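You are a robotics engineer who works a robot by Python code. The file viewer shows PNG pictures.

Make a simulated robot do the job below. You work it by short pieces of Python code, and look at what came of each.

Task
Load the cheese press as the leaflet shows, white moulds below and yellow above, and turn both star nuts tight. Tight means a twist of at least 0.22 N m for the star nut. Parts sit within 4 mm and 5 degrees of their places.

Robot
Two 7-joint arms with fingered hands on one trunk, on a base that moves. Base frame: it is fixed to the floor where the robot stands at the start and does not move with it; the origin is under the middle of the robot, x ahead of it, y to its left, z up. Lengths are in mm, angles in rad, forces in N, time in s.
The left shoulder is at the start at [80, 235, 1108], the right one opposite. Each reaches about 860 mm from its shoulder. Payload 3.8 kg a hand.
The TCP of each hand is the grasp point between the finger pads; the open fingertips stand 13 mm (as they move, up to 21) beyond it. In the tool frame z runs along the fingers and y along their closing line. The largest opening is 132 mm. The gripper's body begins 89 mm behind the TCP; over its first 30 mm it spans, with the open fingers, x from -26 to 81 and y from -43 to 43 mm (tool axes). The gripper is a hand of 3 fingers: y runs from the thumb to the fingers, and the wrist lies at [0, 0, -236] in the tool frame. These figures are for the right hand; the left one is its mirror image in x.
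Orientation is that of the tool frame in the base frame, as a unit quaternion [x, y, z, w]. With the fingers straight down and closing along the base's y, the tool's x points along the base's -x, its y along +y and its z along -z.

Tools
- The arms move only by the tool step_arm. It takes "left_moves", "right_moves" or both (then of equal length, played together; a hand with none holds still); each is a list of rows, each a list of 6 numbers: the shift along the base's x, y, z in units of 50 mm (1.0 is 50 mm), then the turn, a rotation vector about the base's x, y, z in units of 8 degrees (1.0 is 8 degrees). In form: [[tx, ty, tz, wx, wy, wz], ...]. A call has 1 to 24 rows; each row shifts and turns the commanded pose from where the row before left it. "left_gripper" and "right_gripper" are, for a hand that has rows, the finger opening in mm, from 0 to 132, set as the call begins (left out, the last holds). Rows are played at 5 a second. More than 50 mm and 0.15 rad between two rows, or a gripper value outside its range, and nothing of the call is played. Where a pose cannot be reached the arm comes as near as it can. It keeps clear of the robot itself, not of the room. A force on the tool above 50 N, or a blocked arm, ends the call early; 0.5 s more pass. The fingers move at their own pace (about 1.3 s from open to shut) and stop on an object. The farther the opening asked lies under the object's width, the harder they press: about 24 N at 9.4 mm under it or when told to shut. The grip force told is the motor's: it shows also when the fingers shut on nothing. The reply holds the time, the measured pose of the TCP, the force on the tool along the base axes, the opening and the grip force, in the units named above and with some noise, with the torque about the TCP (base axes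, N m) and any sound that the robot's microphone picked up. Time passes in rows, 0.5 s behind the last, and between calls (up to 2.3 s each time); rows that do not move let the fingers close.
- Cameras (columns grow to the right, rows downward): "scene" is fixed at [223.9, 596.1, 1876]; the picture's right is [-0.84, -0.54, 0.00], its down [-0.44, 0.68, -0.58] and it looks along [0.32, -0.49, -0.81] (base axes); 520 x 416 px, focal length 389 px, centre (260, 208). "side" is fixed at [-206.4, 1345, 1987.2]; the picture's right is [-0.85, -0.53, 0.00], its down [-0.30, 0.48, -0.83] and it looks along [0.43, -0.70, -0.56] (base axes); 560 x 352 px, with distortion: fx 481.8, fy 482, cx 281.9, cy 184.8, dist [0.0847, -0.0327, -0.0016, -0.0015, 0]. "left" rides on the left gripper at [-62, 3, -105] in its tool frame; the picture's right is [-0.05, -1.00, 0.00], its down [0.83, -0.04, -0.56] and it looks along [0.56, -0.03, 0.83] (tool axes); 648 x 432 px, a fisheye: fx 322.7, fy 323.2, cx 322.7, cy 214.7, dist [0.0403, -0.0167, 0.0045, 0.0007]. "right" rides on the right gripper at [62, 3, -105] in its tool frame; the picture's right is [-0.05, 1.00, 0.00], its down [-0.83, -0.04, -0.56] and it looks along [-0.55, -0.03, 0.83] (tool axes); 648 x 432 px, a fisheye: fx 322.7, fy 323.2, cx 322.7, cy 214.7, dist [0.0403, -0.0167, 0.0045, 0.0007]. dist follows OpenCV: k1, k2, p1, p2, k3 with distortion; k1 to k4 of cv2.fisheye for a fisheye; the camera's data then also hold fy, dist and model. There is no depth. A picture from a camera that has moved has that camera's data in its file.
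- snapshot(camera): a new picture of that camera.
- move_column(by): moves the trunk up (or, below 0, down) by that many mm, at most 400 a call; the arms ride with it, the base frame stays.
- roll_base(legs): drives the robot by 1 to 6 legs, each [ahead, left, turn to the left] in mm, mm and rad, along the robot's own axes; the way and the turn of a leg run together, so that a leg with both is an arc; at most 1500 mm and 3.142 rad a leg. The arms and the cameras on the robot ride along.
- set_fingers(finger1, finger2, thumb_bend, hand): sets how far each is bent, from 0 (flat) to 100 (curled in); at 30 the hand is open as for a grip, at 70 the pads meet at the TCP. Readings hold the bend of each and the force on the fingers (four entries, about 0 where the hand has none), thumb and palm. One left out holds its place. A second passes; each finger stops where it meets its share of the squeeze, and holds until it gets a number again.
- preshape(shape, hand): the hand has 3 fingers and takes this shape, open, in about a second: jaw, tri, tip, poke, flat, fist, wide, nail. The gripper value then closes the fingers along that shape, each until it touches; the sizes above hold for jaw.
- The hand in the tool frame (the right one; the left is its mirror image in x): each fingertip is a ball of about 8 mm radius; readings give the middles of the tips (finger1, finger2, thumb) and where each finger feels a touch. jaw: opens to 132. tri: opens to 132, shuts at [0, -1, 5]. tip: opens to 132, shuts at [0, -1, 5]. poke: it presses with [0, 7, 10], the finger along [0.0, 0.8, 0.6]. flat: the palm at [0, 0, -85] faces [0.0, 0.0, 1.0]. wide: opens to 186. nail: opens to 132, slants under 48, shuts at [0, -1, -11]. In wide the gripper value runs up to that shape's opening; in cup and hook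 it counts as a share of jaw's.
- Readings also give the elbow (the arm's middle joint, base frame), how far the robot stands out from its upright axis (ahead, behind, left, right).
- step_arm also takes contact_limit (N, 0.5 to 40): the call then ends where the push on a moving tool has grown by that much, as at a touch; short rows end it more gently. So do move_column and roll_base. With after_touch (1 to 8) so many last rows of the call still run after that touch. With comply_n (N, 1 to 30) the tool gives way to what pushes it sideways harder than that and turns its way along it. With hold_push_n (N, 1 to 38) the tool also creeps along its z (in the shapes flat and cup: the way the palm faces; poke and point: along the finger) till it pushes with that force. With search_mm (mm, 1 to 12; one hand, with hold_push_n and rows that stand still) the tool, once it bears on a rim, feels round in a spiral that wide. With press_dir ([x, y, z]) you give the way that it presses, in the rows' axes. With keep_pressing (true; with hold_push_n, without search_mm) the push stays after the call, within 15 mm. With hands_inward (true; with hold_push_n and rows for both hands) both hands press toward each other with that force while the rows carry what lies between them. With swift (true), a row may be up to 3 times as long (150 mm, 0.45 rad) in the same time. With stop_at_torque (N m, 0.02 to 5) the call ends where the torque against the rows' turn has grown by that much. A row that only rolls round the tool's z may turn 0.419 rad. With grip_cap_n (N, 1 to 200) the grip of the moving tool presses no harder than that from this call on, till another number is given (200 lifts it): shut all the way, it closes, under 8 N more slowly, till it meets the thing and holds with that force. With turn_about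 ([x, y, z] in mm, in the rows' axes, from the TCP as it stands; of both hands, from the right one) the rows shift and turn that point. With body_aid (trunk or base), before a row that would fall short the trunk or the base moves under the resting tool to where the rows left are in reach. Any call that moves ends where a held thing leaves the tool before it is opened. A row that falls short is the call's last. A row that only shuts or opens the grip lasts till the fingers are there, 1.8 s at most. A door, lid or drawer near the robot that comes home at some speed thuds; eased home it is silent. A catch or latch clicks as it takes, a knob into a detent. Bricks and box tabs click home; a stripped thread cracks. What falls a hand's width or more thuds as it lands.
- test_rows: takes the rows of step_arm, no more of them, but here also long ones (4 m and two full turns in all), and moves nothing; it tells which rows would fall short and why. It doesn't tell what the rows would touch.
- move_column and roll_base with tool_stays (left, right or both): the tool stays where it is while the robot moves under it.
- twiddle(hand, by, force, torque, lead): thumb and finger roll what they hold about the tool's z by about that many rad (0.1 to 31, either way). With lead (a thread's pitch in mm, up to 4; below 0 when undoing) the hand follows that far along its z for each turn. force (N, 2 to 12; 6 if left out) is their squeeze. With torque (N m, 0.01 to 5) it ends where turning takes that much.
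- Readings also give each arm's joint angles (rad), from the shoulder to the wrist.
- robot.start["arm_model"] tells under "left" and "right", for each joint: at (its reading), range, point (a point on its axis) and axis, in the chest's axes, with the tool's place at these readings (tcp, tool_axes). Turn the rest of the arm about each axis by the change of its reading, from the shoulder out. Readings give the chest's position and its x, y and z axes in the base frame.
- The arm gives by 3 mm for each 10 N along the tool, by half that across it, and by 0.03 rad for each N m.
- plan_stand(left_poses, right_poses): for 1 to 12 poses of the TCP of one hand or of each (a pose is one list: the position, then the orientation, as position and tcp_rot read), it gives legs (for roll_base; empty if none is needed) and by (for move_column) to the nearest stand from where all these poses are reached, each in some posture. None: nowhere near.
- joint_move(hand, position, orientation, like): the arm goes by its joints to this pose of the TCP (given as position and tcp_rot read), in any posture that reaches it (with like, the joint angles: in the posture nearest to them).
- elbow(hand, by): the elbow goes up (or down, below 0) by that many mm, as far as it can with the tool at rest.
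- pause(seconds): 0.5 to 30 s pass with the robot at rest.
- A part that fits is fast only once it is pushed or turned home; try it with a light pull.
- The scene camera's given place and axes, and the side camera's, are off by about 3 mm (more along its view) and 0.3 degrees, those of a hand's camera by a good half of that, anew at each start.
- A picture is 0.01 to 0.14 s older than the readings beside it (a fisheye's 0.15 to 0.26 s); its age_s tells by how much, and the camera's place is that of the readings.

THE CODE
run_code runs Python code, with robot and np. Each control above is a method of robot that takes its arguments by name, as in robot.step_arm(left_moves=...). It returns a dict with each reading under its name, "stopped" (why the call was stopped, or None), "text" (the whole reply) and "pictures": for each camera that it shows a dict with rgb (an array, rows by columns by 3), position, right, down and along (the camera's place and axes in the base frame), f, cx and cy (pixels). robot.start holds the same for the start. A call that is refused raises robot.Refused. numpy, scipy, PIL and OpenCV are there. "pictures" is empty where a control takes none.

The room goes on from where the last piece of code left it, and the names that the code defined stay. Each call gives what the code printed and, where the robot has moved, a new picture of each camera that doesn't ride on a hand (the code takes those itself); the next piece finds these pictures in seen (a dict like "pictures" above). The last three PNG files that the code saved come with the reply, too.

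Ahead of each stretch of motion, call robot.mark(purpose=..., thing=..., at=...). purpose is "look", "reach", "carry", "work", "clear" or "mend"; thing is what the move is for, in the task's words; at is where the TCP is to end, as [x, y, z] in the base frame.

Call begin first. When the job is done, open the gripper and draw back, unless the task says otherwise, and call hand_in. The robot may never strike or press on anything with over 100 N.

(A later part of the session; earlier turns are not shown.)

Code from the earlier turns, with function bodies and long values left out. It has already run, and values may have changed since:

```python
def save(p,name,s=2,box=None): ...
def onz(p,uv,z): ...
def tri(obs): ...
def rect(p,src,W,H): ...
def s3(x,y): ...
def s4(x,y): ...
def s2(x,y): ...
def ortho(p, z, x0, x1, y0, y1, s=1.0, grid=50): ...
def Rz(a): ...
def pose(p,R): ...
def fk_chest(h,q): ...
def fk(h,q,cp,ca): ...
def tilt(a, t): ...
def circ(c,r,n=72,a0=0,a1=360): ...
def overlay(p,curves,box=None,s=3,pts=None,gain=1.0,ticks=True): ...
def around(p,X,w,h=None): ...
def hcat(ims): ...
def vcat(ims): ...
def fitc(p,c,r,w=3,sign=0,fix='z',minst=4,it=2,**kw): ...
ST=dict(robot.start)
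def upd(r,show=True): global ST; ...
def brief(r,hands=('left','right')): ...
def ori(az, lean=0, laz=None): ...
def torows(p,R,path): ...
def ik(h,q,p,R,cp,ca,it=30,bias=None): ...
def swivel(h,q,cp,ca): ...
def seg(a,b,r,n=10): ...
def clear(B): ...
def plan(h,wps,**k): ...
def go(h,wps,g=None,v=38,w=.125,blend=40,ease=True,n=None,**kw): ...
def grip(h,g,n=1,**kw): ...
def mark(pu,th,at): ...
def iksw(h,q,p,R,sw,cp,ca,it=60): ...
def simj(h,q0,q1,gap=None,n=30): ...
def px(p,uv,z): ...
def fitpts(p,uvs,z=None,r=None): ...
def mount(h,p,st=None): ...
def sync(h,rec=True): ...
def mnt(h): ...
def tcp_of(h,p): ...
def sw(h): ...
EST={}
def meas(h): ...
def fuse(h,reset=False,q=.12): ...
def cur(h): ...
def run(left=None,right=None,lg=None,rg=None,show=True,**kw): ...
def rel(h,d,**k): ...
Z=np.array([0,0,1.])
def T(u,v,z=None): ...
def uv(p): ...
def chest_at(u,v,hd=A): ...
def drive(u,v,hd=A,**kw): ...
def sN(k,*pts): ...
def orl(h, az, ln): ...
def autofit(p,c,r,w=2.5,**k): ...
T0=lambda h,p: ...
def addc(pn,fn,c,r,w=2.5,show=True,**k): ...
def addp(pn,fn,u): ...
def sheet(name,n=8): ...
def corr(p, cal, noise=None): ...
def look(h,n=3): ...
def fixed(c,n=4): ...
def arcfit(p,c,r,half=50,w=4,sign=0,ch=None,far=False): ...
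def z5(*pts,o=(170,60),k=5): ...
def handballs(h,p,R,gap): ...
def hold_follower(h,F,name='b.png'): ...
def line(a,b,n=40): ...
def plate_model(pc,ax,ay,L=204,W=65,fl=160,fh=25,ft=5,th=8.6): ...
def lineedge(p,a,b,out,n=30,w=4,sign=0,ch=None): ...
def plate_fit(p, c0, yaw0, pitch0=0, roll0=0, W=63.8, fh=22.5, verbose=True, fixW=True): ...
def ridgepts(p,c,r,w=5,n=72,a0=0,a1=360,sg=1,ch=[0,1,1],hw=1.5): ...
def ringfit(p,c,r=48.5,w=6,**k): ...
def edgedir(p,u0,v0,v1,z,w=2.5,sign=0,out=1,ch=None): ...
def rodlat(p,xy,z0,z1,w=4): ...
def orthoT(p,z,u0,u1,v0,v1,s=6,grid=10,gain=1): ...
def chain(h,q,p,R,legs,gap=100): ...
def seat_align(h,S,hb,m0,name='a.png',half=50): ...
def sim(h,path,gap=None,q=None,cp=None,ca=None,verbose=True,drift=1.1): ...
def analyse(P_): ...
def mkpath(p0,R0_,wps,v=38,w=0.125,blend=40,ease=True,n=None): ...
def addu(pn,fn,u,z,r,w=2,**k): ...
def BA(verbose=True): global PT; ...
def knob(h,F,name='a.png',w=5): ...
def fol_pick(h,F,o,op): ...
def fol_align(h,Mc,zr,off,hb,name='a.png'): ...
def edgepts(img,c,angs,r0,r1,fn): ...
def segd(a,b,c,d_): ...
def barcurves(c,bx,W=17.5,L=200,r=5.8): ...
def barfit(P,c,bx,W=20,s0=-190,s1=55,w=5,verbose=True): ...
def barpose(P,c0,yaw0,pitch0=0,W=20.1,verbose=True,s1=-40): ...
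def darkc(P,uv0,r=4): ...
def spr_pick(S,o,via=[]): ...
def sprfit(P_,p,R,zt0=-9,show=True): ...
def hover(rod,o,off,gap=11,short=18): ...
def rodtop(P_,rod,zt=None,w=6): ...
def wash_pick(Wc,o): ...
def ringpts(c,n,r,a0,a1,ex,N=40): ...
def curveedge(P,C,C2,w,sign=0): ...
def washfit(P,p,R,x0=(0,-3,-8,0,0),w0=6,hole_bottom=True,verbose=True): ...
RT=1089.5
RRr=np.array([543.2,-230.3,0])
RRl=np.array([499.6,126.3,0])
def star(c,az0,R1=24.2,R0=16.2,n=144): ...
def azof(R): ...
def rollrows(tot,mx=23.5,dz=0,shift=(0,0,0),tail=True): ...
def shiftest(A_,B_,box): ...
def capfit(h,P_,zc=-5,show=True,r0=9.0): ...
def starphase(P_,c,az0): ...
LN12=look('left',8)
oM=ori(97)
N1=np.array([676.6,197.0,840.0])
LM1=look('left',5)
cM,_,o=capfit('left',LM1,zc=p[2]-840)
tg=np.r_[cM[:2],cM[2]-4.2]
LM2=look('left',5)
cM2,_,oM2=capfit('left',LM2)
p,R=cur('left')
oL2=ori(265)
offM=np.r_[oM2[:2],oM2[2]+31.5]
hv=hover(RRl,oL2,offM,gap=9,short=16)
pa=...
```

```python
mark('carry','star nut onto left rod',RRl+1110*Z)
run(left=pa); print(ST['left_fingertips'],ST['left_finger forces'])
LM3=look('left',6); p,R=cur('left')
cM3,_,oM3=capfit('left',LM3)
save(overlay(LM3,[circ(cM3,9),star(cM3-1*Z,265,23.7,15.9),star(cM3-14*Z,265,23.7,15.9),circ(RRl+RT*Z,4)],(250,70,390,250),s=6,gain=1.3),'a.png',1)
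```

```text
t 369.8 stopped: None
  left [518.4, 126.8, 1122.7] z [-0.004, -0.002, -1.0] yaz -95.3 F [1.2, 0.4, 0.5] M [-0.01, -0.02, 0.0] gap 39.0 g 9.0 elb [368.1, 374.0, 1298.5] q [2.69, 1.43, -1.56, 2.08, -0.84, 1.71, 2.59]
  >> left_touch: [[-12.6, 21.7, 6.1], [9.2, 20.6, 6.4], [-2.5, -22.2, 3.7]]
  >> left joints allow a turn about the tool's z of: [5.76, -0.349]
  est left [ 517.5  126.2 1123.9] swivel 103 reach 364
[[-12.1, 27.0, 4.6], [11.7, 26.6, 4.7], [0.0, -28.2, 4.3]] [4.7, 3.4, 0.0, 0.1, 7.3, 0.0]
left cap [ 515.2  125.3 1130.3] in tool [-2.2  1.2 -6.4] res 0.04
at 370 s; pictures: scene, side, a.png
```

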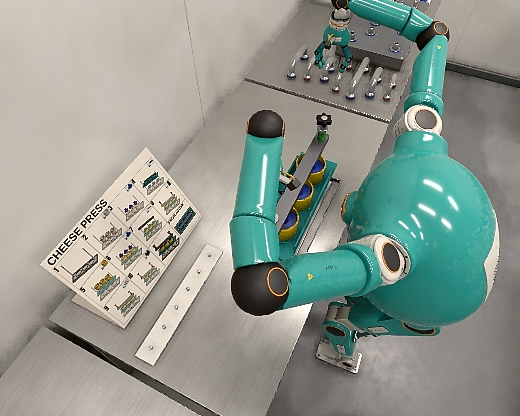

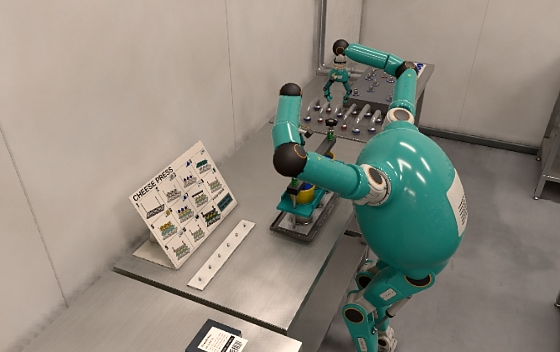

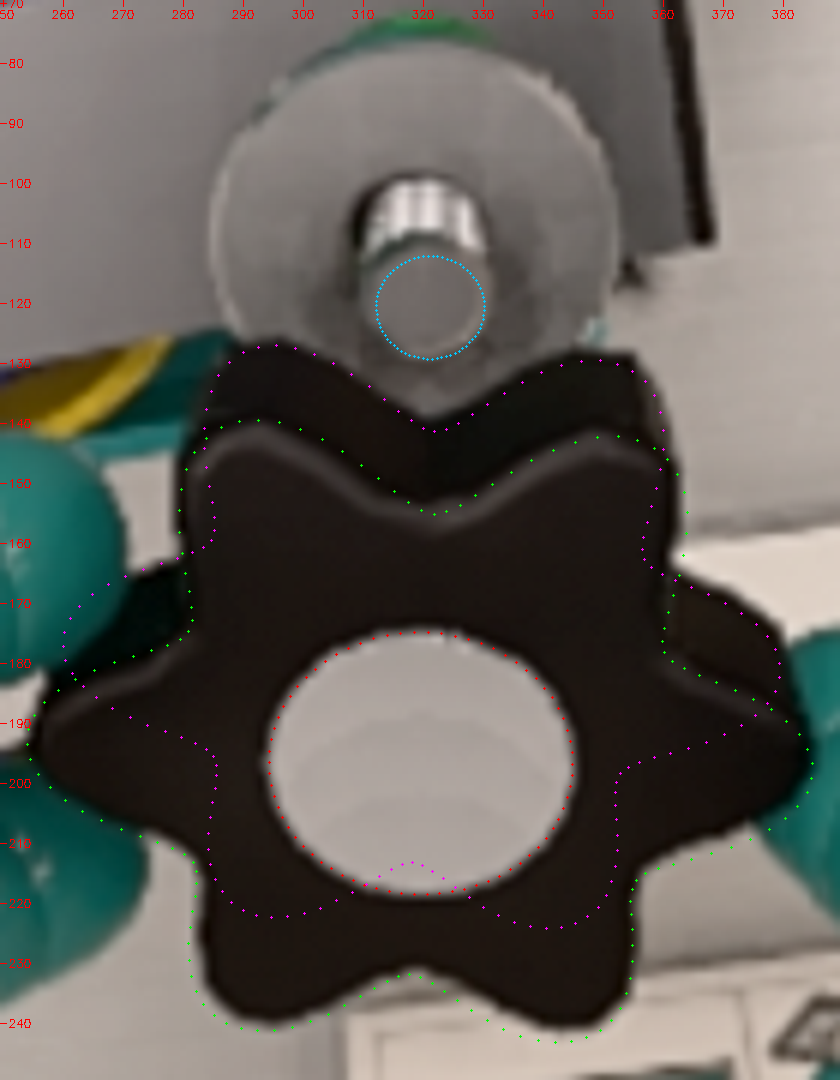

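```python
cR=np.ravel(onz(LM3,(320.5,120.3),RT)); eM=np.array([-1.7,1.2,0]); dM=np.r_[(cR-(p+R.apply(eM)))[:2],0]; print(cR,R.inv().apply(dM))
go('left',[(p+dM-4*Z,R)],v=9,ease='soft',show=False)
p,R=cur('left')
r=go('left',[(np.r_[p[:2],1099],R)],v=2.8,ease=False,contact_limit=2.5)
LM4=look('left',5); p,R=cur('left'); cM4,_,o=capfit('left',LM4)
save(overlay(LM4,[circ(cM4,9),star(cM4-1*Z,265,23.7,15.9)],(240,80,400,260),s=4,gain=1.5),'a.png',1)
```

```text
[ 499.3  126.  1089.5] [-16.4   0.7   0. ]
t 373.2 stopped: stopped in row 8 (left hand): the force on the tool changed by as much as was asked; the commanded pose now lies on the row's line, as far along as the tool got
  left [504.7, 126.5, 1104.8] z [-0.004, -0.002, -1.0] yaz -95.3 F [-0.3, -0.5, 2.2] M [-0.05, 0.03, -0.02] gap 38.4 g 10.8 elb [363.5, 385.9, 1292.2] q [2.67, 1.47, -1.55, 2.18, -0.85, 1.67, 2.63]
  >> left_touch: [[-11.5, 21.5, 5.7], [8.4, 20.6, 4.9], [-3.9, -21.7, 3.9]]
  >> left joints allow a turn about the tool's z of: [5.934, -0.349]
  >> stopped in row 8 (left hand): the force on the tool changed by as much as was asked; the commanded pose now lies on the row's line, as far along as the tool got
  est left [ 503.6  126.1 1104.4] swivel 103 reach 340
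left cap [ 500.9  125.4 1111.3] in tool [-2.6  0.9 -6.8] res 0.07
at 373 s; pictures: scene, side, a.png
```

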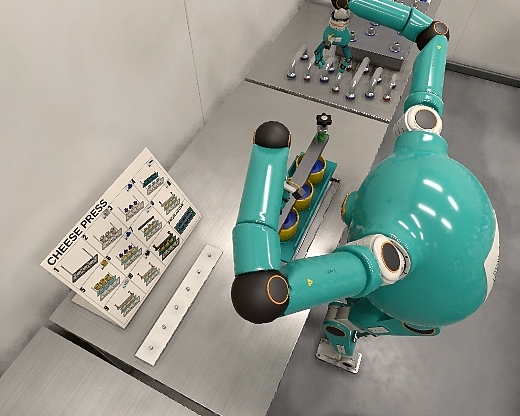

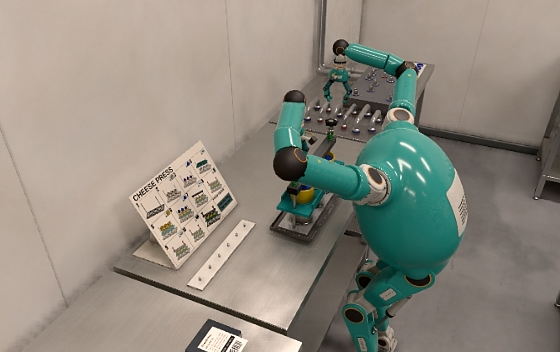

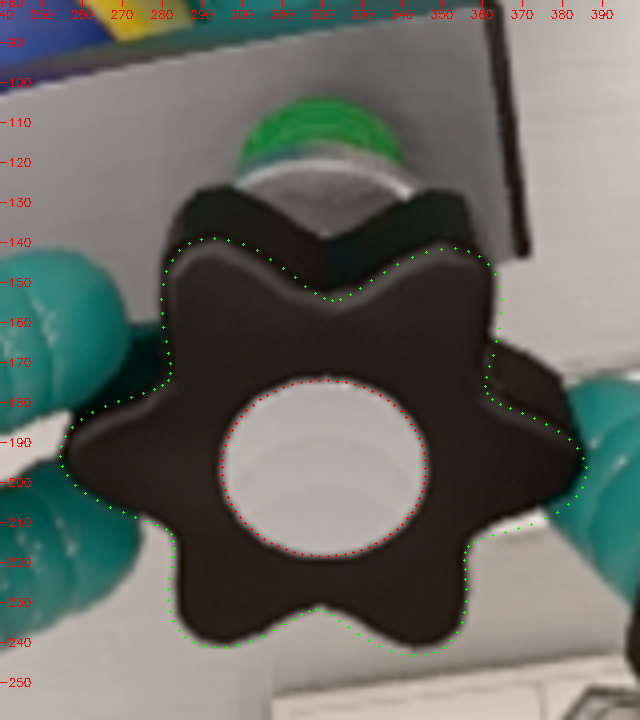

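```python
p,R=cur('left')
mark('work','start star nut on left rod',np.r_[RRl[:2],1103])
ta=R.apply([-1.9,1.1,0])
rows=[[-0.6/50,0.2/50,0,0,0,0]]*2+rollrows(-324)+[[0.]*6]*2
r=upd(robot.step_arm(left_moves=rows,hold_push_n=4,stop_at_torque=0.15,turn_about=[float(x) for x in ta]),False); brief(r,['left']); fuse('left',True)
LM5=look('left',6); cM5,_,o=capfit('left',LM5); p,R=cur('left')
save(overlay(LM5,[circ(cM5,9),star(cM5-1*Z,azof(R),23.7,15.9)],(220,80,420,260),s=4,gain=1.5),'a.png',1)
```

```text
t 377.6 stopped: None
  left [501.3, 129.3, 1101.2] z [0.002, -0.001, -1.0] yaz -58.6 F [5.0, 2.0, 2.4] M [-0.04, -0.01, 0.09] gap 37.9 g 12.5 elb [446.2, 381.2, 1189.6] q [1.94, 1.26, -0.61, 2.17, -0.93, 2.03, -2.71]
  >> left_mean force: [4.93, 1.22, 3.58]
  >> left_touch: [[-12.3, 22.2, 5.4], [10.3, 20.9, 4.2], [-2.5, -21.0, 4.5]]
  >> right_mean force: [-0.04, -0.08, 0.65]
  >> left joints allow a turn about the tool's z of: [0.175, -6.109]
left cap [ 500.5  126.3 1109.3] in tool [-2.4  1.3 -7.6] res 0.04
at 378 s; pictures: scene, side, a.png
```

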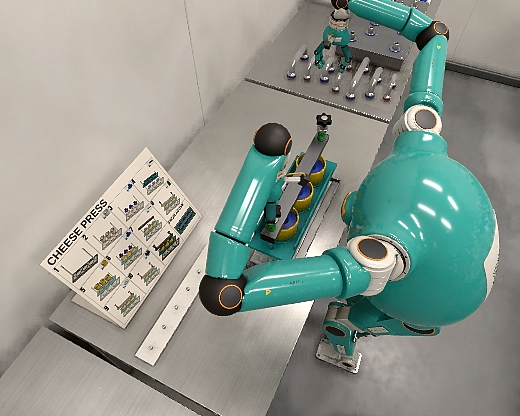

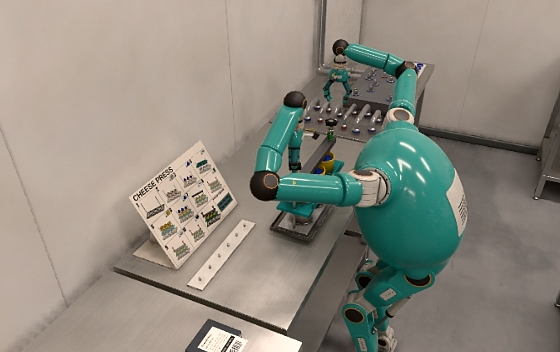

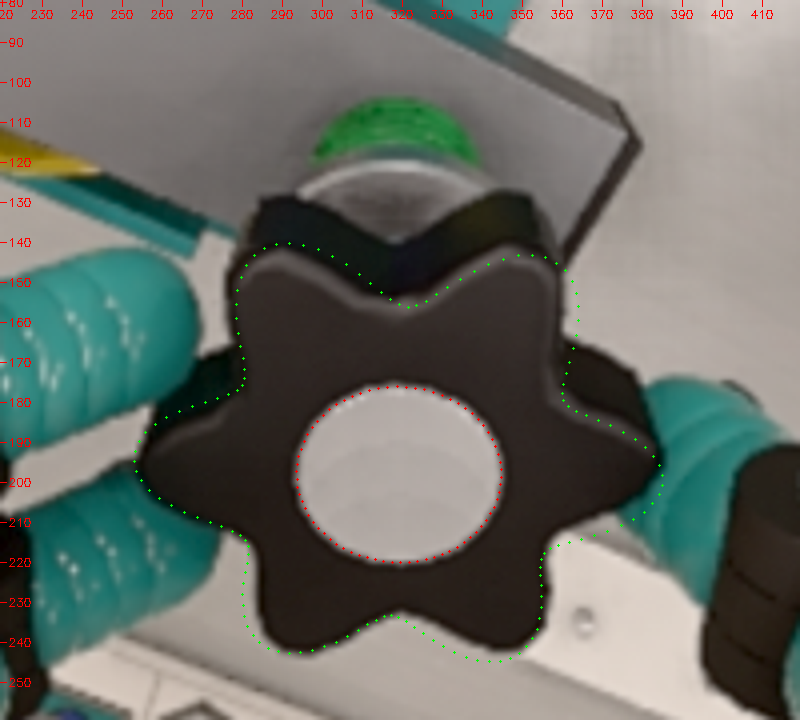

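```python
cp=np.array(ST['chest position']); ca=np.array(ST['chest axes'])
fuse('right',True); pr,Rr=cur('right'); print(uv(pr),azof(Rr),ST['right_joint angles'])
NR=np.array([543.9,-231.3,1110.4])
for az in (200,220,240):
    oR=ori(az)
    pa=plan('right',[(T(570,-480,1130),ori(5+(az-5)*.45)),(np.r_[NR[:2],1146]+np.array([5,-25,4]),ori(az-20)),(np.r_[NR[:2],1136],oR)],v=34,w=.27,blend=40,ease='soft')
    qq=sim('right',pa,gap=58)
    pa2=[(np.r_[NR[:2],1104],ori(a)) for a in np.arange(az,az-305,-15.2)]
    sim('right',pa2,gap=40,q=qq)
```

```text
[ 598.9 -621.3] 4.819999261357419 [2.206, 1.922, -1.508, 1.667, 1.871, -1.808, 0.281]
right rows 16 err 0.0 hand {'rodL': 342, 'rodR': 42, 'leaf': 463} arm {'rodL': 417, 'rodR': 191, 'leaf': 571} elbow [ 519. -510. 1266.] swivel 92 reach 363-455 q [2.38, 1.35, -1.09, 2.09, 2.3, -1.87, -1.93]
right rows 21 err 16.4 hand {'rodL': 293, 'rodR': 15, 'leaf': 448} arm {'rodL': 398, 'rodR': 191, 'leaf': 544} elbow [ 454. -516. 1329.] swivel 114 reach 341-358 q [2.97, 1.4, -1.96, 2.11, 2.37, -1.54, 3.0]
right rows 18 err 0.0 hand {'rodL': 328, 'rodR': 42, 'leaf': 459} arm {'rodL': 417, 'rodR': 190, 'leaf': 571} elbow [ 521. -509. 1264.] swivel 91 reach 364-456 q [2.37, 1.35, -1.06, 2.09, 2.3, -1.88, -2.27]
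right rows 21 err 0.0 hand {'rodL': 293, 'rodR': 15, 'leaf': 448} arm {'rodL': 398, 'rodR': 190, 'leaf': 555} elbow [ 468. -519. 1314.] swivel 110 reach 341-342 q [2.82, 1.42, -1.72, 2.18, 2.33, -1.59, 2.85]
right rows 19 err 0.0 hand {'rodL': 312, 'rodR': 42, 'leaf': 460} arm {'rodL': 417, 'rodR': 189, 'leaf': 571} elbow [ 523. -508. 1262.] swivel 91 reach 364-456 q [2.35, 1.34, -1.04, 2.09, 2.3, -1.89, -2.61]
right rows 21 err 0.0 hand {'rodL': 293, 'rodR': 15, 'leaf': 448} arm {'rodL': 398, 'rodR': 189, 'leaf': 555} elbow [ 469. -520. 1313.] swivel 109 reach 341-342 q [2.81, 1.42, -1.71, 2.18, 2.33, -1.6, 2.51]
at 378 s; pictures: none, as the robot has not moved
```

```python
oR=ori(241)
pa=plan('right',[(T(570,-480,1130),ori(5+236*.45)),(np.r_[NR[:2],1146]+np.array([5,-25,4]),ori(221)),(np.r_[NR[:2],1134],oR)],v=34,w=.27,blend=40,ease='soft')
rr_=torows(*cur('right'),pa)
lr=[[0.]*6]*3+rollrows(304); n=max(len(lr),len(rr_)); print(len(lr),len(rr_))
lr+=[[0.]*6]*(n-len(lr)); rr_+=[[0.]*6]*(n-len(rr_))
mark('reach','right star nut',np.r_[NR[:2],1105])
r=upd(robot.step_arm(left_moves=lr,right_moves=rr_,left_gripper=58,right_gripper=58,swift=True),False); brief(r,['left','right'])
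fuse('left',True); EST['right']=pa[-1]; fuse('right')
PL=look('left',6); PR=look('right',6)
cL,_,oL_=capfit('left',PL); cRr,_,oR_=capfit('right',PR,zc=cur('right')[0][2]-1110.4)
save(hcat([overlay(PL,[circ(cL,9),star(cL-1*Z,azof(cur('left')[1]),23.7,15.9)],(220,80,420,260),s=4,gain=1.5),overlay(PR,[circ(cRr,9),star(cRr-1*Z,azof(cur('right')[1]),23.7,15.9)],(220,60,420,240),s=4,gain=1.5)]),'a.png',1)
```

```text
17 19
t 382.6 stopped: None
  left [499.2, 128.1, 1100.1] z [0.002, -0.0, -1.0] yaz -115.1 F [0.4, 0.2, -0.7] M [-0.07, 0.01, 0.0] gap 56.8 g 0.0 elb [362.8, 388.0, 1293.0] q [2.67, 1.48, -1.55, 2.2, -0.85, 1.66, 2.3]
  right [543.8, -232.7, 1133.7] z [0.002, -0.0, -1.0] yaz -118.7 F [0.2, -0.1, -0.1] M [0.0, 0.01, 0.02] gap 58.1 g 0.0 elb [523.1, -508.7, 1260.3] q [2.33, 1.34, -1.01, 2.1, 2.29, -1.89, -2.62]
  >> left joints allow a turn about the tool's z of: [5.585, -0.698]
  >> right joints allow a turn about the tool's z of: [5.76, -0.349]
left cap [ 499.   125.3 1109.7] in tool [ 1.8  2.1 -9. ] res 0.08
right cap [ 544.2 -231.  1107.9] in tool [-0.3 -1.  26.1] res 0.08
at 383 s; pictures: scene, side, a.png
```

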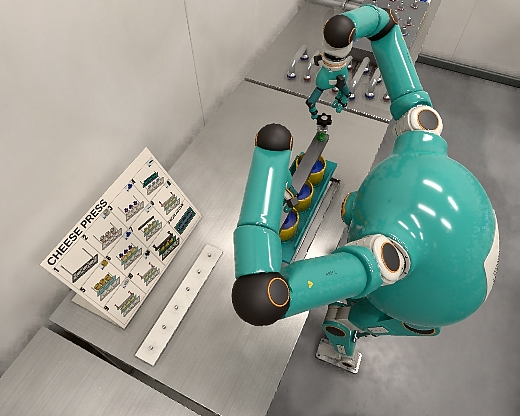

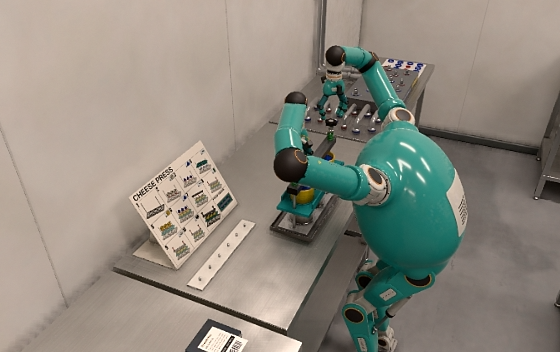

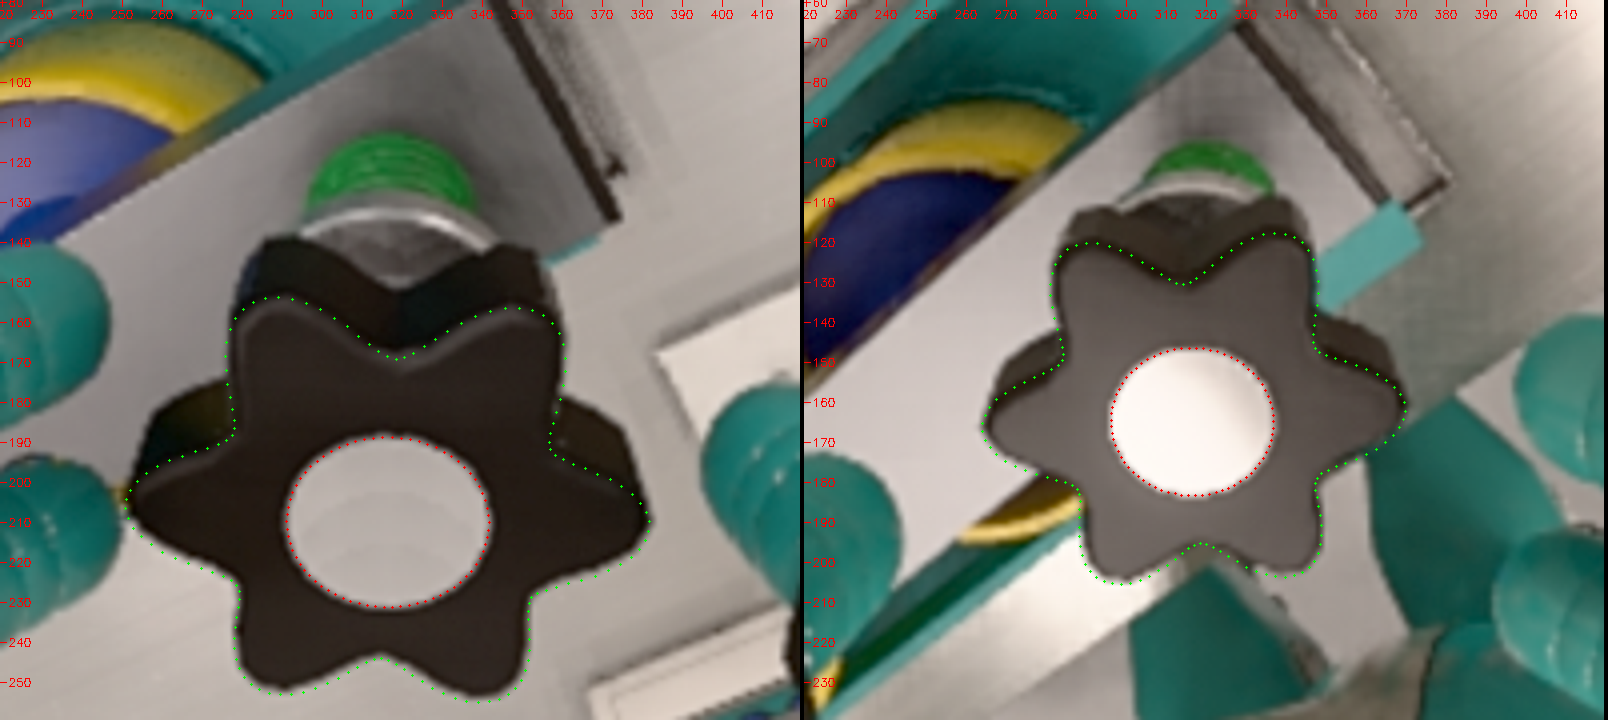

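```python
pl_,Rl=cur('left'); pr,Rr=cur('right')
paL=plan('left',[(np.r_[cL[:2],cL[2]-5],Rl)],v=8,ease='soft',n=7)
paR=plan('right',[(np.r_[(pr+Rr.apply([0.3,-1.0,0]))[:2],1104.5],Rr)],v=9,ease='soft')
run(left=paL,right=paR,show=False)
PL=look('left',6); PR=look('right',6)
cL,_,oL_=capfit('left',PL); cRr,_,oR_=capfit('right',PR)
save(hcat([overlay(PL,[circ(cL,9),star(cL-1*Z,azof(cur('left')[1]),23.7,15.9)],(220,80,420,260),s=4,gain=1.5),overlay(PR,[circ(cRr,9),star(cRr-1*Z,azof(cur('right')[1]),23.7,15.9)],(220,80,420,260),s=4,gain=1.5)]),'a.png',1)
print(PR['position'], cur('right')[1].inv().apply(PR['position']-cur('right')[0]))
```

```text
left cap [ 499.   125.3 1109.1] in tool [-0.   0.8 -4.8] res 0.07
right cap [ 544.3 -232.4 1109.1] in tool [ 0.2  1.  -4.7] res 0.07
[ 594.8 -264.5 1208.2] [  60.     4.8 -103.7]
at 384 s; pictures: scene, side, a.png
```

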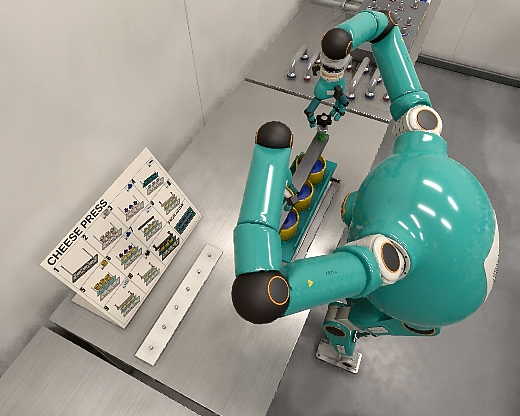

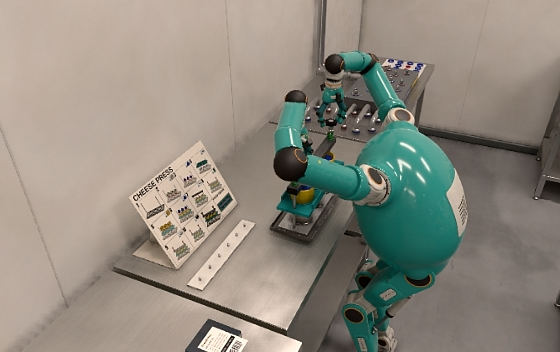

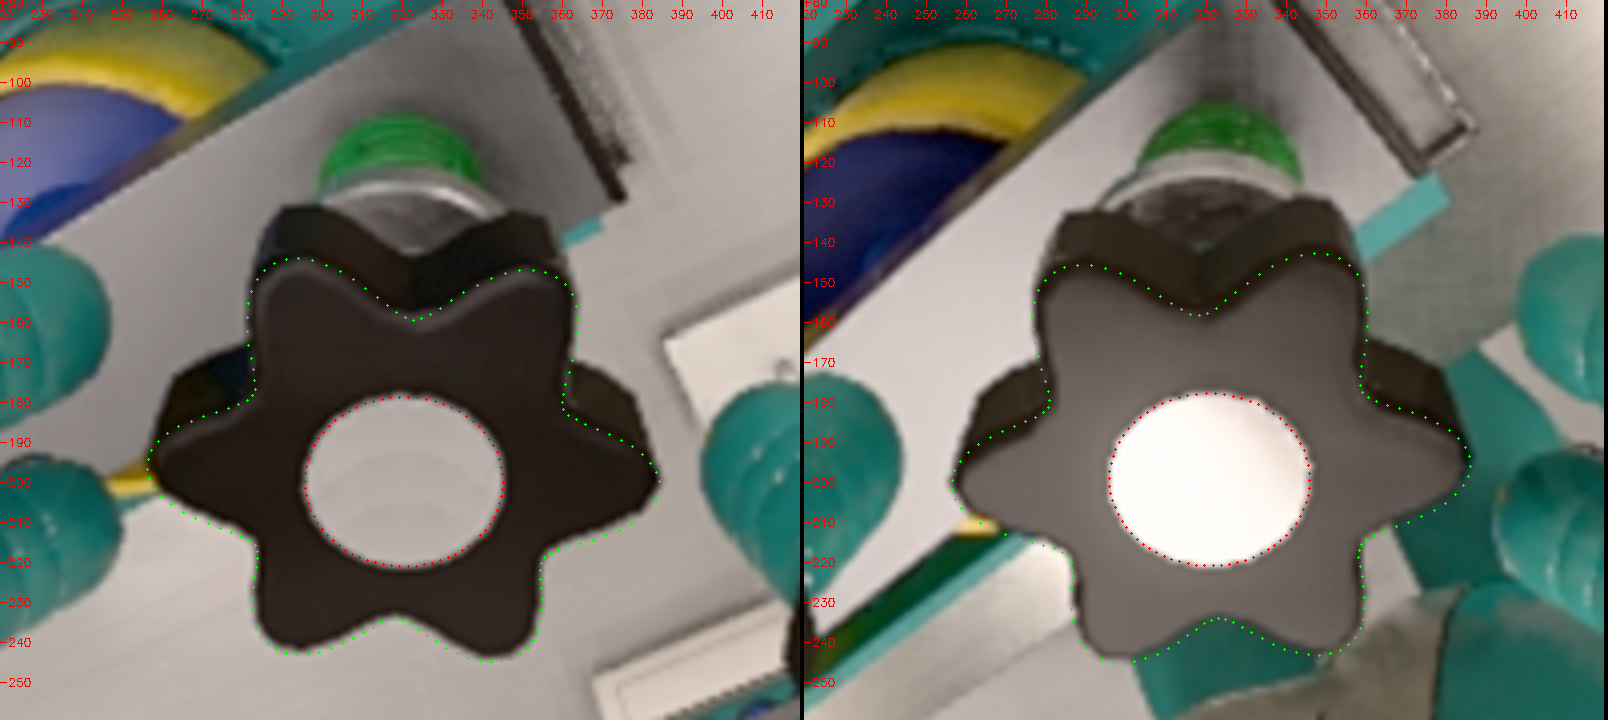

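```python
H2=('left','right'); ZR=[0.]*6
def both(rows,**kw):
    n=max(len(v) for v in rows.values())
    a={h+'_moves':v+[ZR]*(n-len(v)) for h,v in rows.items()}
    r=upd(robot.step_arm(**a,**kw),False)
    for h in rows: fuse(h,True)
    return r
def show(r,hs=H2):
    print('t %.1f'%r['time'],'stopped:',r['stopped'], [ (k,r[k]) for k in r if 'sound' in k.lower() or 'heard' in k.lower()])
    for h in hs:
        p,R=meas(h); print('  ',h,np.round(p,1),'az %.0f'%azof(R),'F',r[h+'_contact_force'],'mean',r.get(h+'_mean force'),'M',r[h+'_moment'],'gap',r[h+'_finger_gap'],'g',r[h+'_grasp_force'],'q7 %.2f'%r[h+'_joint angles'][6],'sw %.0f'%sw(h)[0])
def close(offs,cap=12,hs=H2,n=3):
    rows={}
    for h in hs:
        s=cur(h)[1].apply(offs[h])/50; rows[h]=[[float(s[0]),float(s[1]),float(s[2]),0,0,0]]+[ZR]*(n-1)
    return both(rows,**{h+'_gripper':0 for h in hs},grip_cap_n=cap)
def looks(hs=H2,n=5,pic=True):
    out={}; ims=[]
    for h in hs:
        P_=look(h,n); c,_,o=capfit(h,P_); out[h]=(c,o,P_)
        ims.append(overlay(P_,[circ(c,9),star(c-1*Z,azof(cur(h)[1]),23.7,15.9)],(220,80,420,260),s=3,gain=1.5))
    if pic: save(hcat(ims),'a.png',1)
    return out
mark('work','turn both star nuts',np.r_[RRl[:2],1094])
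r=close({'left':[0,.7,0],'right':[.2,.9,0]},n=4); show(r)
r=both({h:rollrows(-304)+[ZR]*2 for h in H2},hold_push_n=3,stop_at_torque=0.14); show(r)
print(r['text'][-400:])
o1=looks()
```

```text
t 386.5 stopped: None []
   left [ 500.5  124.3 1104.7] az -115 F [1.2, -0.8, 0.0] mean [0.94, -0.66, 0.2] M [-0.1, 0.02, -0.04] gap 38.8 g 11.5 q7 2.29 sw 103
   right [ 544.6 -231.2 1104.1] az -119 F [-0.1, 1.3, 0.1] mean [1.15, 1.63, -0.21] M [-0.05, 0.0, 0.01] gap 40.5 g 11.5 q7 -2.62 sw 92
t 390.4 stopped: None []
   left [ 501.5  127.2 1104.8] az -59 F [2.6, 1.5, 1.1] mean [3.65, 2.1, 3.11] M [-0.11, -0.07, 0.08] gap 37.8 g 12.1 q7 -2.71 sw 76
   right [ 544.3 -231.2 1102.7] az -63 F [1.6, 2.2, 3.1] mean [0.62, 2.6, 2.74] M [-0.02, -0.04, 0.03] gap 40.1 g 11.6 q7 2.53 sw 106
.3, 1302.9]
left joints allow a turn about the tool's z of: [0.175, -6.109]
right joints allow a turn about the tool's z of: [0.524, -5.76]
trunk travel left (down, up): [-400.0, 82.0]
robot x, y, heading: [195.0, -101.4, 0.122]
stands out: [416.0, 280.0, 522.0, 519.0]
chest position: [229.1, -96.1, 1098.4]
chest axes: [[0.907, 0.111, -0.4061], [-0.1217, 0.9926, -0.0005], [0.4031, 0.0499, 0.9138]]
left cap [ 500.2  127.2 1109. ] in tool [-1.1 -0.7 -4.2] res 0.07
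right cap [ 544.2 -232.  1107.9] in tool [-0.4  0.7 -5.1] res 0.08
at 390 s; pictures: scene, side, a.png
```

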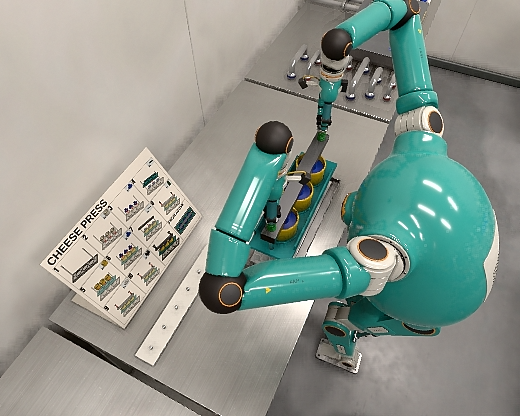

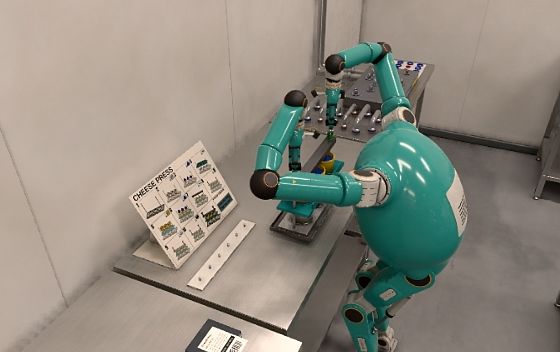

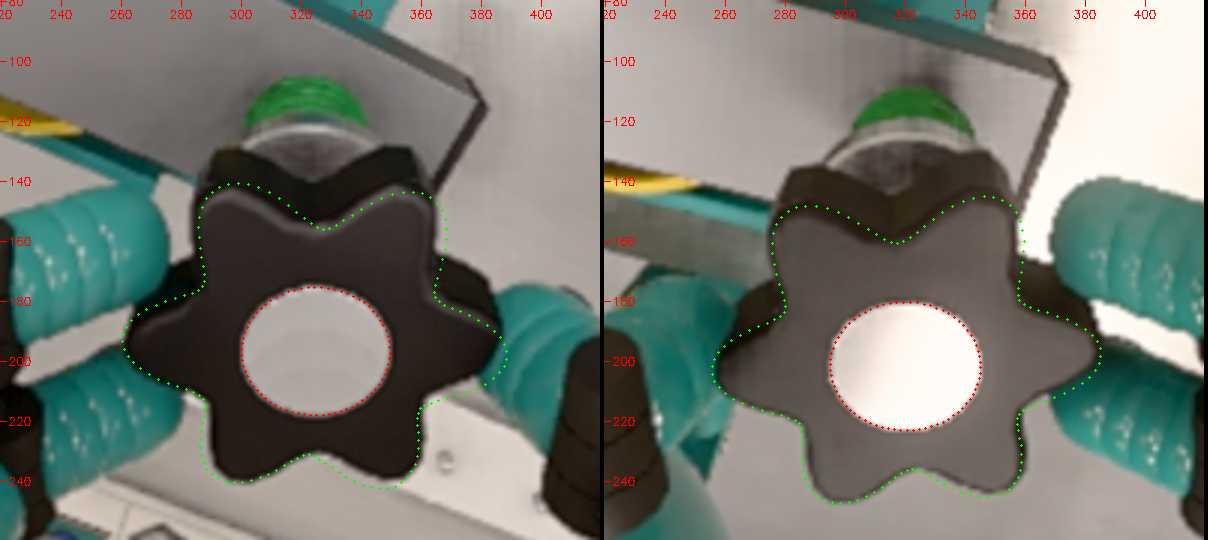

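```python
def back(an={'left':304,'right':304},g=58,dz=0):
    return both({h:[ZR]*1+rollrows(a,dz=dz) +[ZR] for h,a in an.items()},**{h+'_gripper':g for h in an})
PL0,PR0=PL,PR
r=back({'left':303,'right':302}); show(r)
o2=looks(n=6)
def planez(Pa,Pb,z,mask_fn):
    # camera shift (dx,dy,dz, yaw) of Pb against Pa, from points on the plane z
    pass
print([ (h,np.round(o2[h][2]['position'],1)) for h in H2], PL0['position'],PR0['position'])
save(hcat([overlay(PL0,[],(260,70,400,230),s=3,gain=1.5),overlay(o2['left'][2],[],(260,70,400,230),s=3,gain=1.5),overlay(PR0,[],(260,70,400,230),s=3,gain=1.5),overlay(o2['right'][2],[],(260,70,400,230),s=3,gain=1.5)]),'b.png',1)
```

```text
t 395.9 stopped: None []
   left [ 500.2  125.5 1103.9] az -116 F [-0.6, 0.2, 0.4] mean None M [0.03, -0.01, 0.03] gap 57.9 g 0.1 q7 2.28 sw 104
   right [ 543.6 -231.3 1100.8] az -121 F [0.3, 0.2, -0.4] mean None M [0.02, -0.04, -0.01] gap 57.2 g 0.0 q7 -2.52 sw 85
left cap [ 499.9  126.  1108.3] in tool [-0.6 -0.3 -4.4] res 0.07
right cap [ 543.7 -231.3 1106.6] in tool [ 0.1 -0.1 -5.8] res 0.08
[('left', array([ 444.2,  148.7, 1209.1])), ('right', array([ 593.1, -266.2, 1204.3]))] [ 442.8  148.9 1209.2] [ 594.8 -264.5 1208.2]
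at 396 s; pictures: scene, side, a.png, b.png
```

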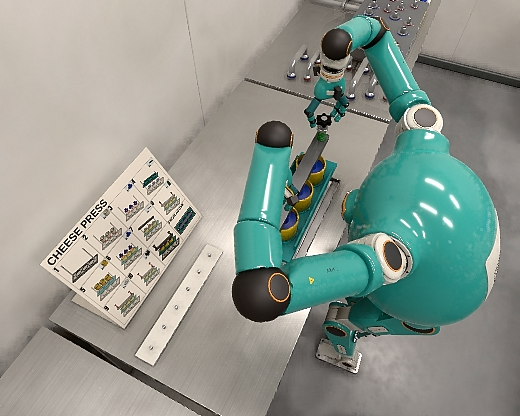

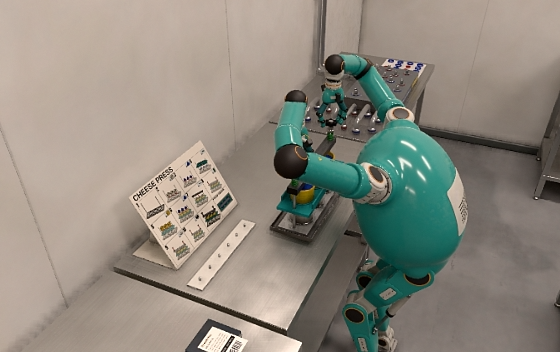

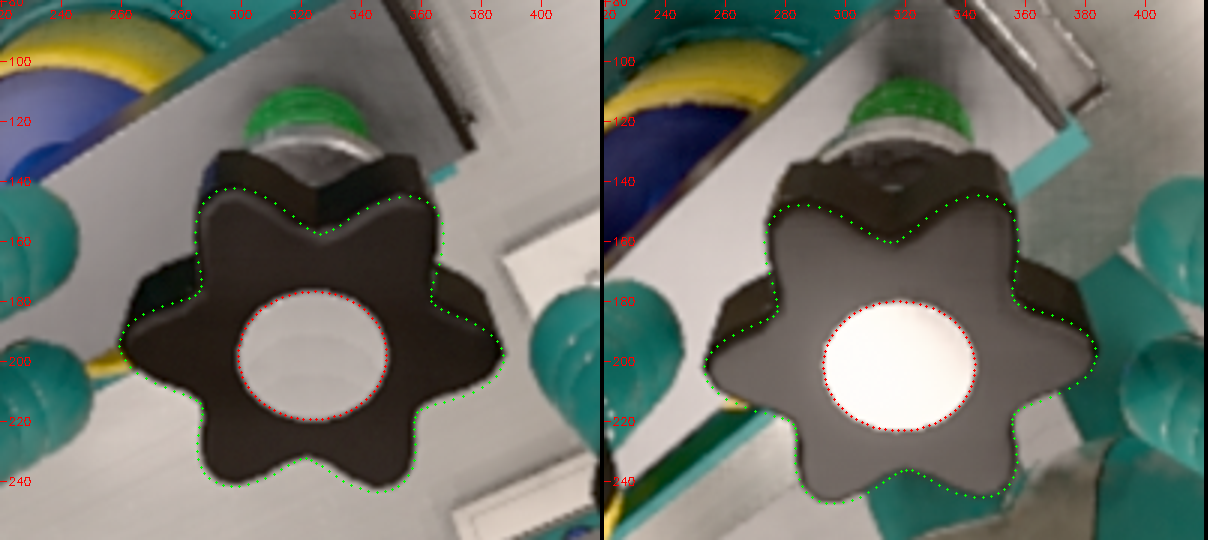

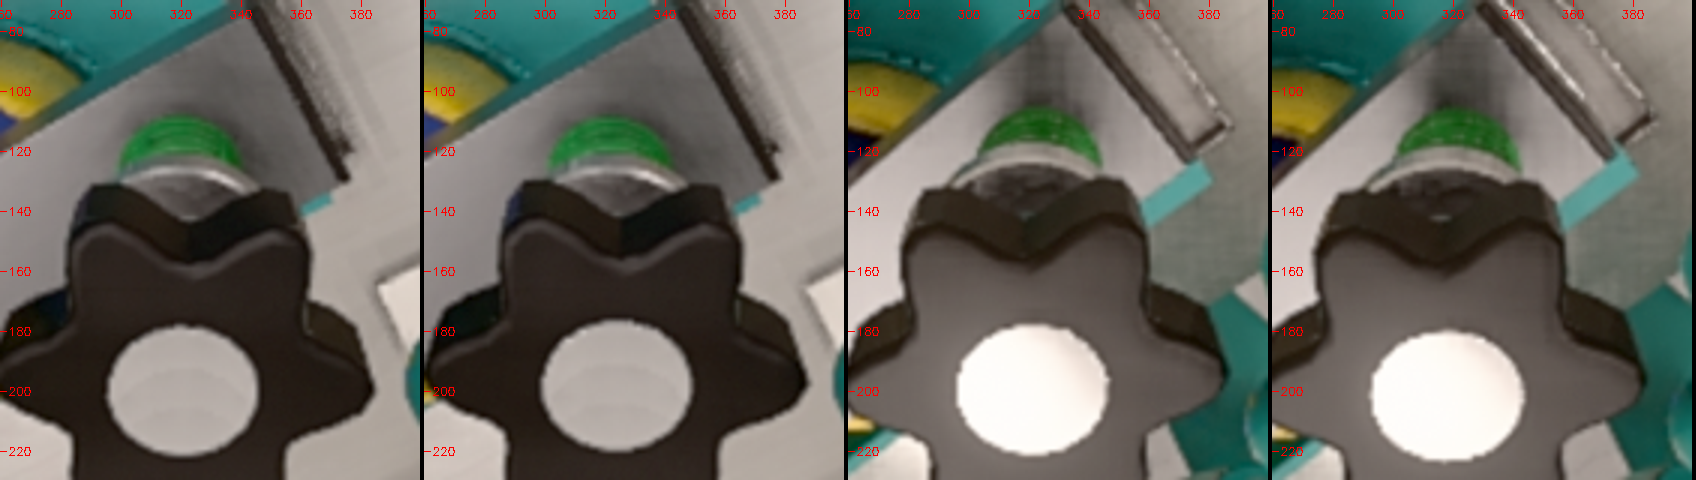

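```python
LOG=[]
def turn(o,an={'left':-304,'right':-303},cap=12,tq=0.14,lead=1.6,mx=23.5,dwell=3,still=0):
    rows={}
    for h,a in an.items():
        off=o[h][1]*[0.8,0.8,0.7]+np.array([0,0,5*0.7]); s=cur(h)[1].apply(off)/50/dwell
        rows[h]=[[float(s[0]),float(s[1]),float(s[2]),0,0,-0.02]]*dwell+rollrows(a,mx=mx,dz=lead*a/360)+[ZR]*still
    return both(rows,**{h+'_gripper':0 for h in an},grip_cap_n=cap,stop_at_torque=tq)
def back(an={'left':302,'right':302},g=57):
    return both({h:[[0,0,0,0,0,0.05]]*2+rollrows(a) for h,a in an.items()},**{h+'_gripper':g for h in an})
def toaz(h,az): 
    a=azof(meas(h)[1]); q7=ST[h+'_joint angles'][6]
    u=(q7 if h=='left' else -q7)*57.3+ (105 if h=='left' else 90)
    a=a+360*np.round((u-a)/360); return az-a
o=o2
for i in range(3):
    r=turn(o,{'left':toaz('left',-59),'right':toaz('right',-62)}); show(r)
    if r['stopped']: break
    r=back({'left':toaz('left',244.5),'right':toaz('right',240)})
    if r['stopped']: show(r); break
    o=looks(n=4); LOG.append((o['left'][0][2],o['right'][0][2]))
print(np.round(LOG,1))
```

```text
t 399.8 stopped: None []
   left [ 501.1  125.6 1102.9] az -60 F [4.1, 1.0, 2.8] mean None M [0.06, 0.02, 0.04] gap 36.6 g 12.4 q7 -2.80 sw 83
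   right [ 545.1 -232.1 1101. ] az -63 F [2.3, 1.6, 0.4] mean None M [-0.01, -0.04, 0.04] gap 38.7 g 11.4 q7 2.52 sw 106
left cap [ 499.5  125.5 1110.2] in tool [-0.3 -0.6 -7.6] res 0.07
right cap [ 544.4 -230.8 1109.9] in tool [-0.4 -0.1 -7.6] res 0.08
t 408.8 stopped: None []
   left [ 499.8  125.8 1103.6] az -60 F [-1.8, -2.6, 1.8] mean None M [0.04, 0.07, 0.05] gap 37.6 g 11.6 q7 -2.79 sw 83
   right [ 543.1 -231.6 1102. ] az -62 F [-0.7, 1.6, 0.5] mean None M [-0.03, -0.04, 0.02] gap 37.3 g 10.2 q7 2.53 sw 105
left cap [ 499.4  125.4 1105.7] in tool [ 0.3  0.6 -2.9] res 0.04
right cap [ 543.5 -231.5 1105.7] in tool [ 0.5  0.7 -3.6] res 0.07
t 416.0 stopped: stopped in row 15 (left hand): the torque grew by the amount asked; the commanded pose is now the measured one []
   left [ 500.6  123.6 1101.3] az 11 F [-0.8, -5.0, 4.3] mean None M [0.0, 0.07, -0.09] gap 36.1 g 11.8 q7 -1.60 sw 87
   right [ 543.3 -232.1 1099.5] az 9 F [0.3, 2.3, 0.2] mean None M [0.01, -0.04, -0.03] gap 36.6 g 12.2 q7 1.29 sw 105
Traceback (most recent call last):
  File "code186", line 21, in <module>
    print(np.round(LOG,1))
          ~~~~~~~~^^^^^^^
ValueError: setting an array element with a sequence. The requested array has an inhomogeneous shape after 1 dimensions. The detected shape was (7,) + inhomogeneous part.
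at 416 s; pictures: scene, side, a.png
```

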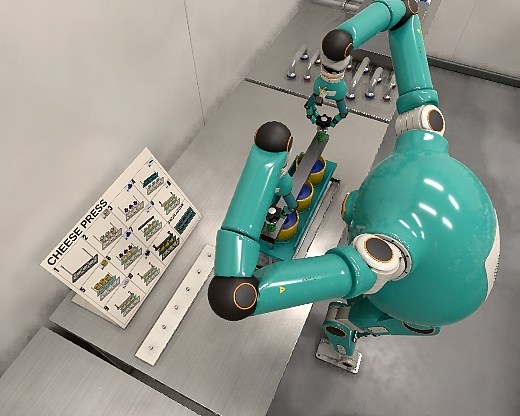

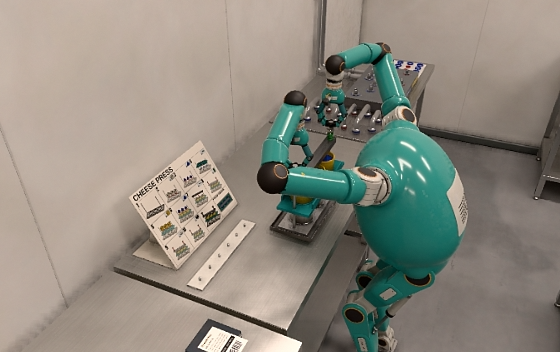

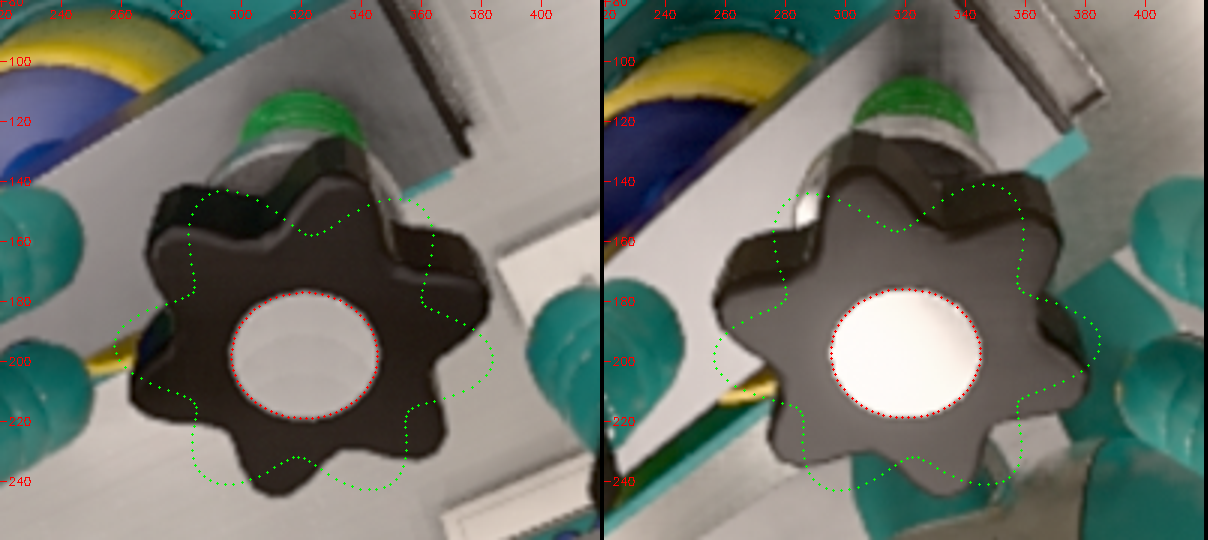

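```python
o=looks(n=6)
SC11=fixed('scene',5); SD11=fixed('side',5)
ims=[]
for X in (RRl+1080*Z,RRr+1080*Z):
    ims+=[overlay(SC11,[],around(SC11,X,20),s=10,gain=1.3),overlay(SD11,[],around(SD11,X,20),s=10,gain=1.3)]
save(hcat(ims),'b.png',1)
rs=[robot.snapshot(camera='left') for _ in range(1)]
print([k for k in rs[0].keys()])
```

```text
left cap [ 500.1  127.2 1103.8] in tool [ 3.7  0.2 -2.4] res 0.07
right cap [ 545.  -231.7 1103.6] in tool [ 0.1  1.7 -4.1] res 0.06
['stopped', 'text', 'taken', 'pictures']
at 416 s; pictures: a.png, b.png
```

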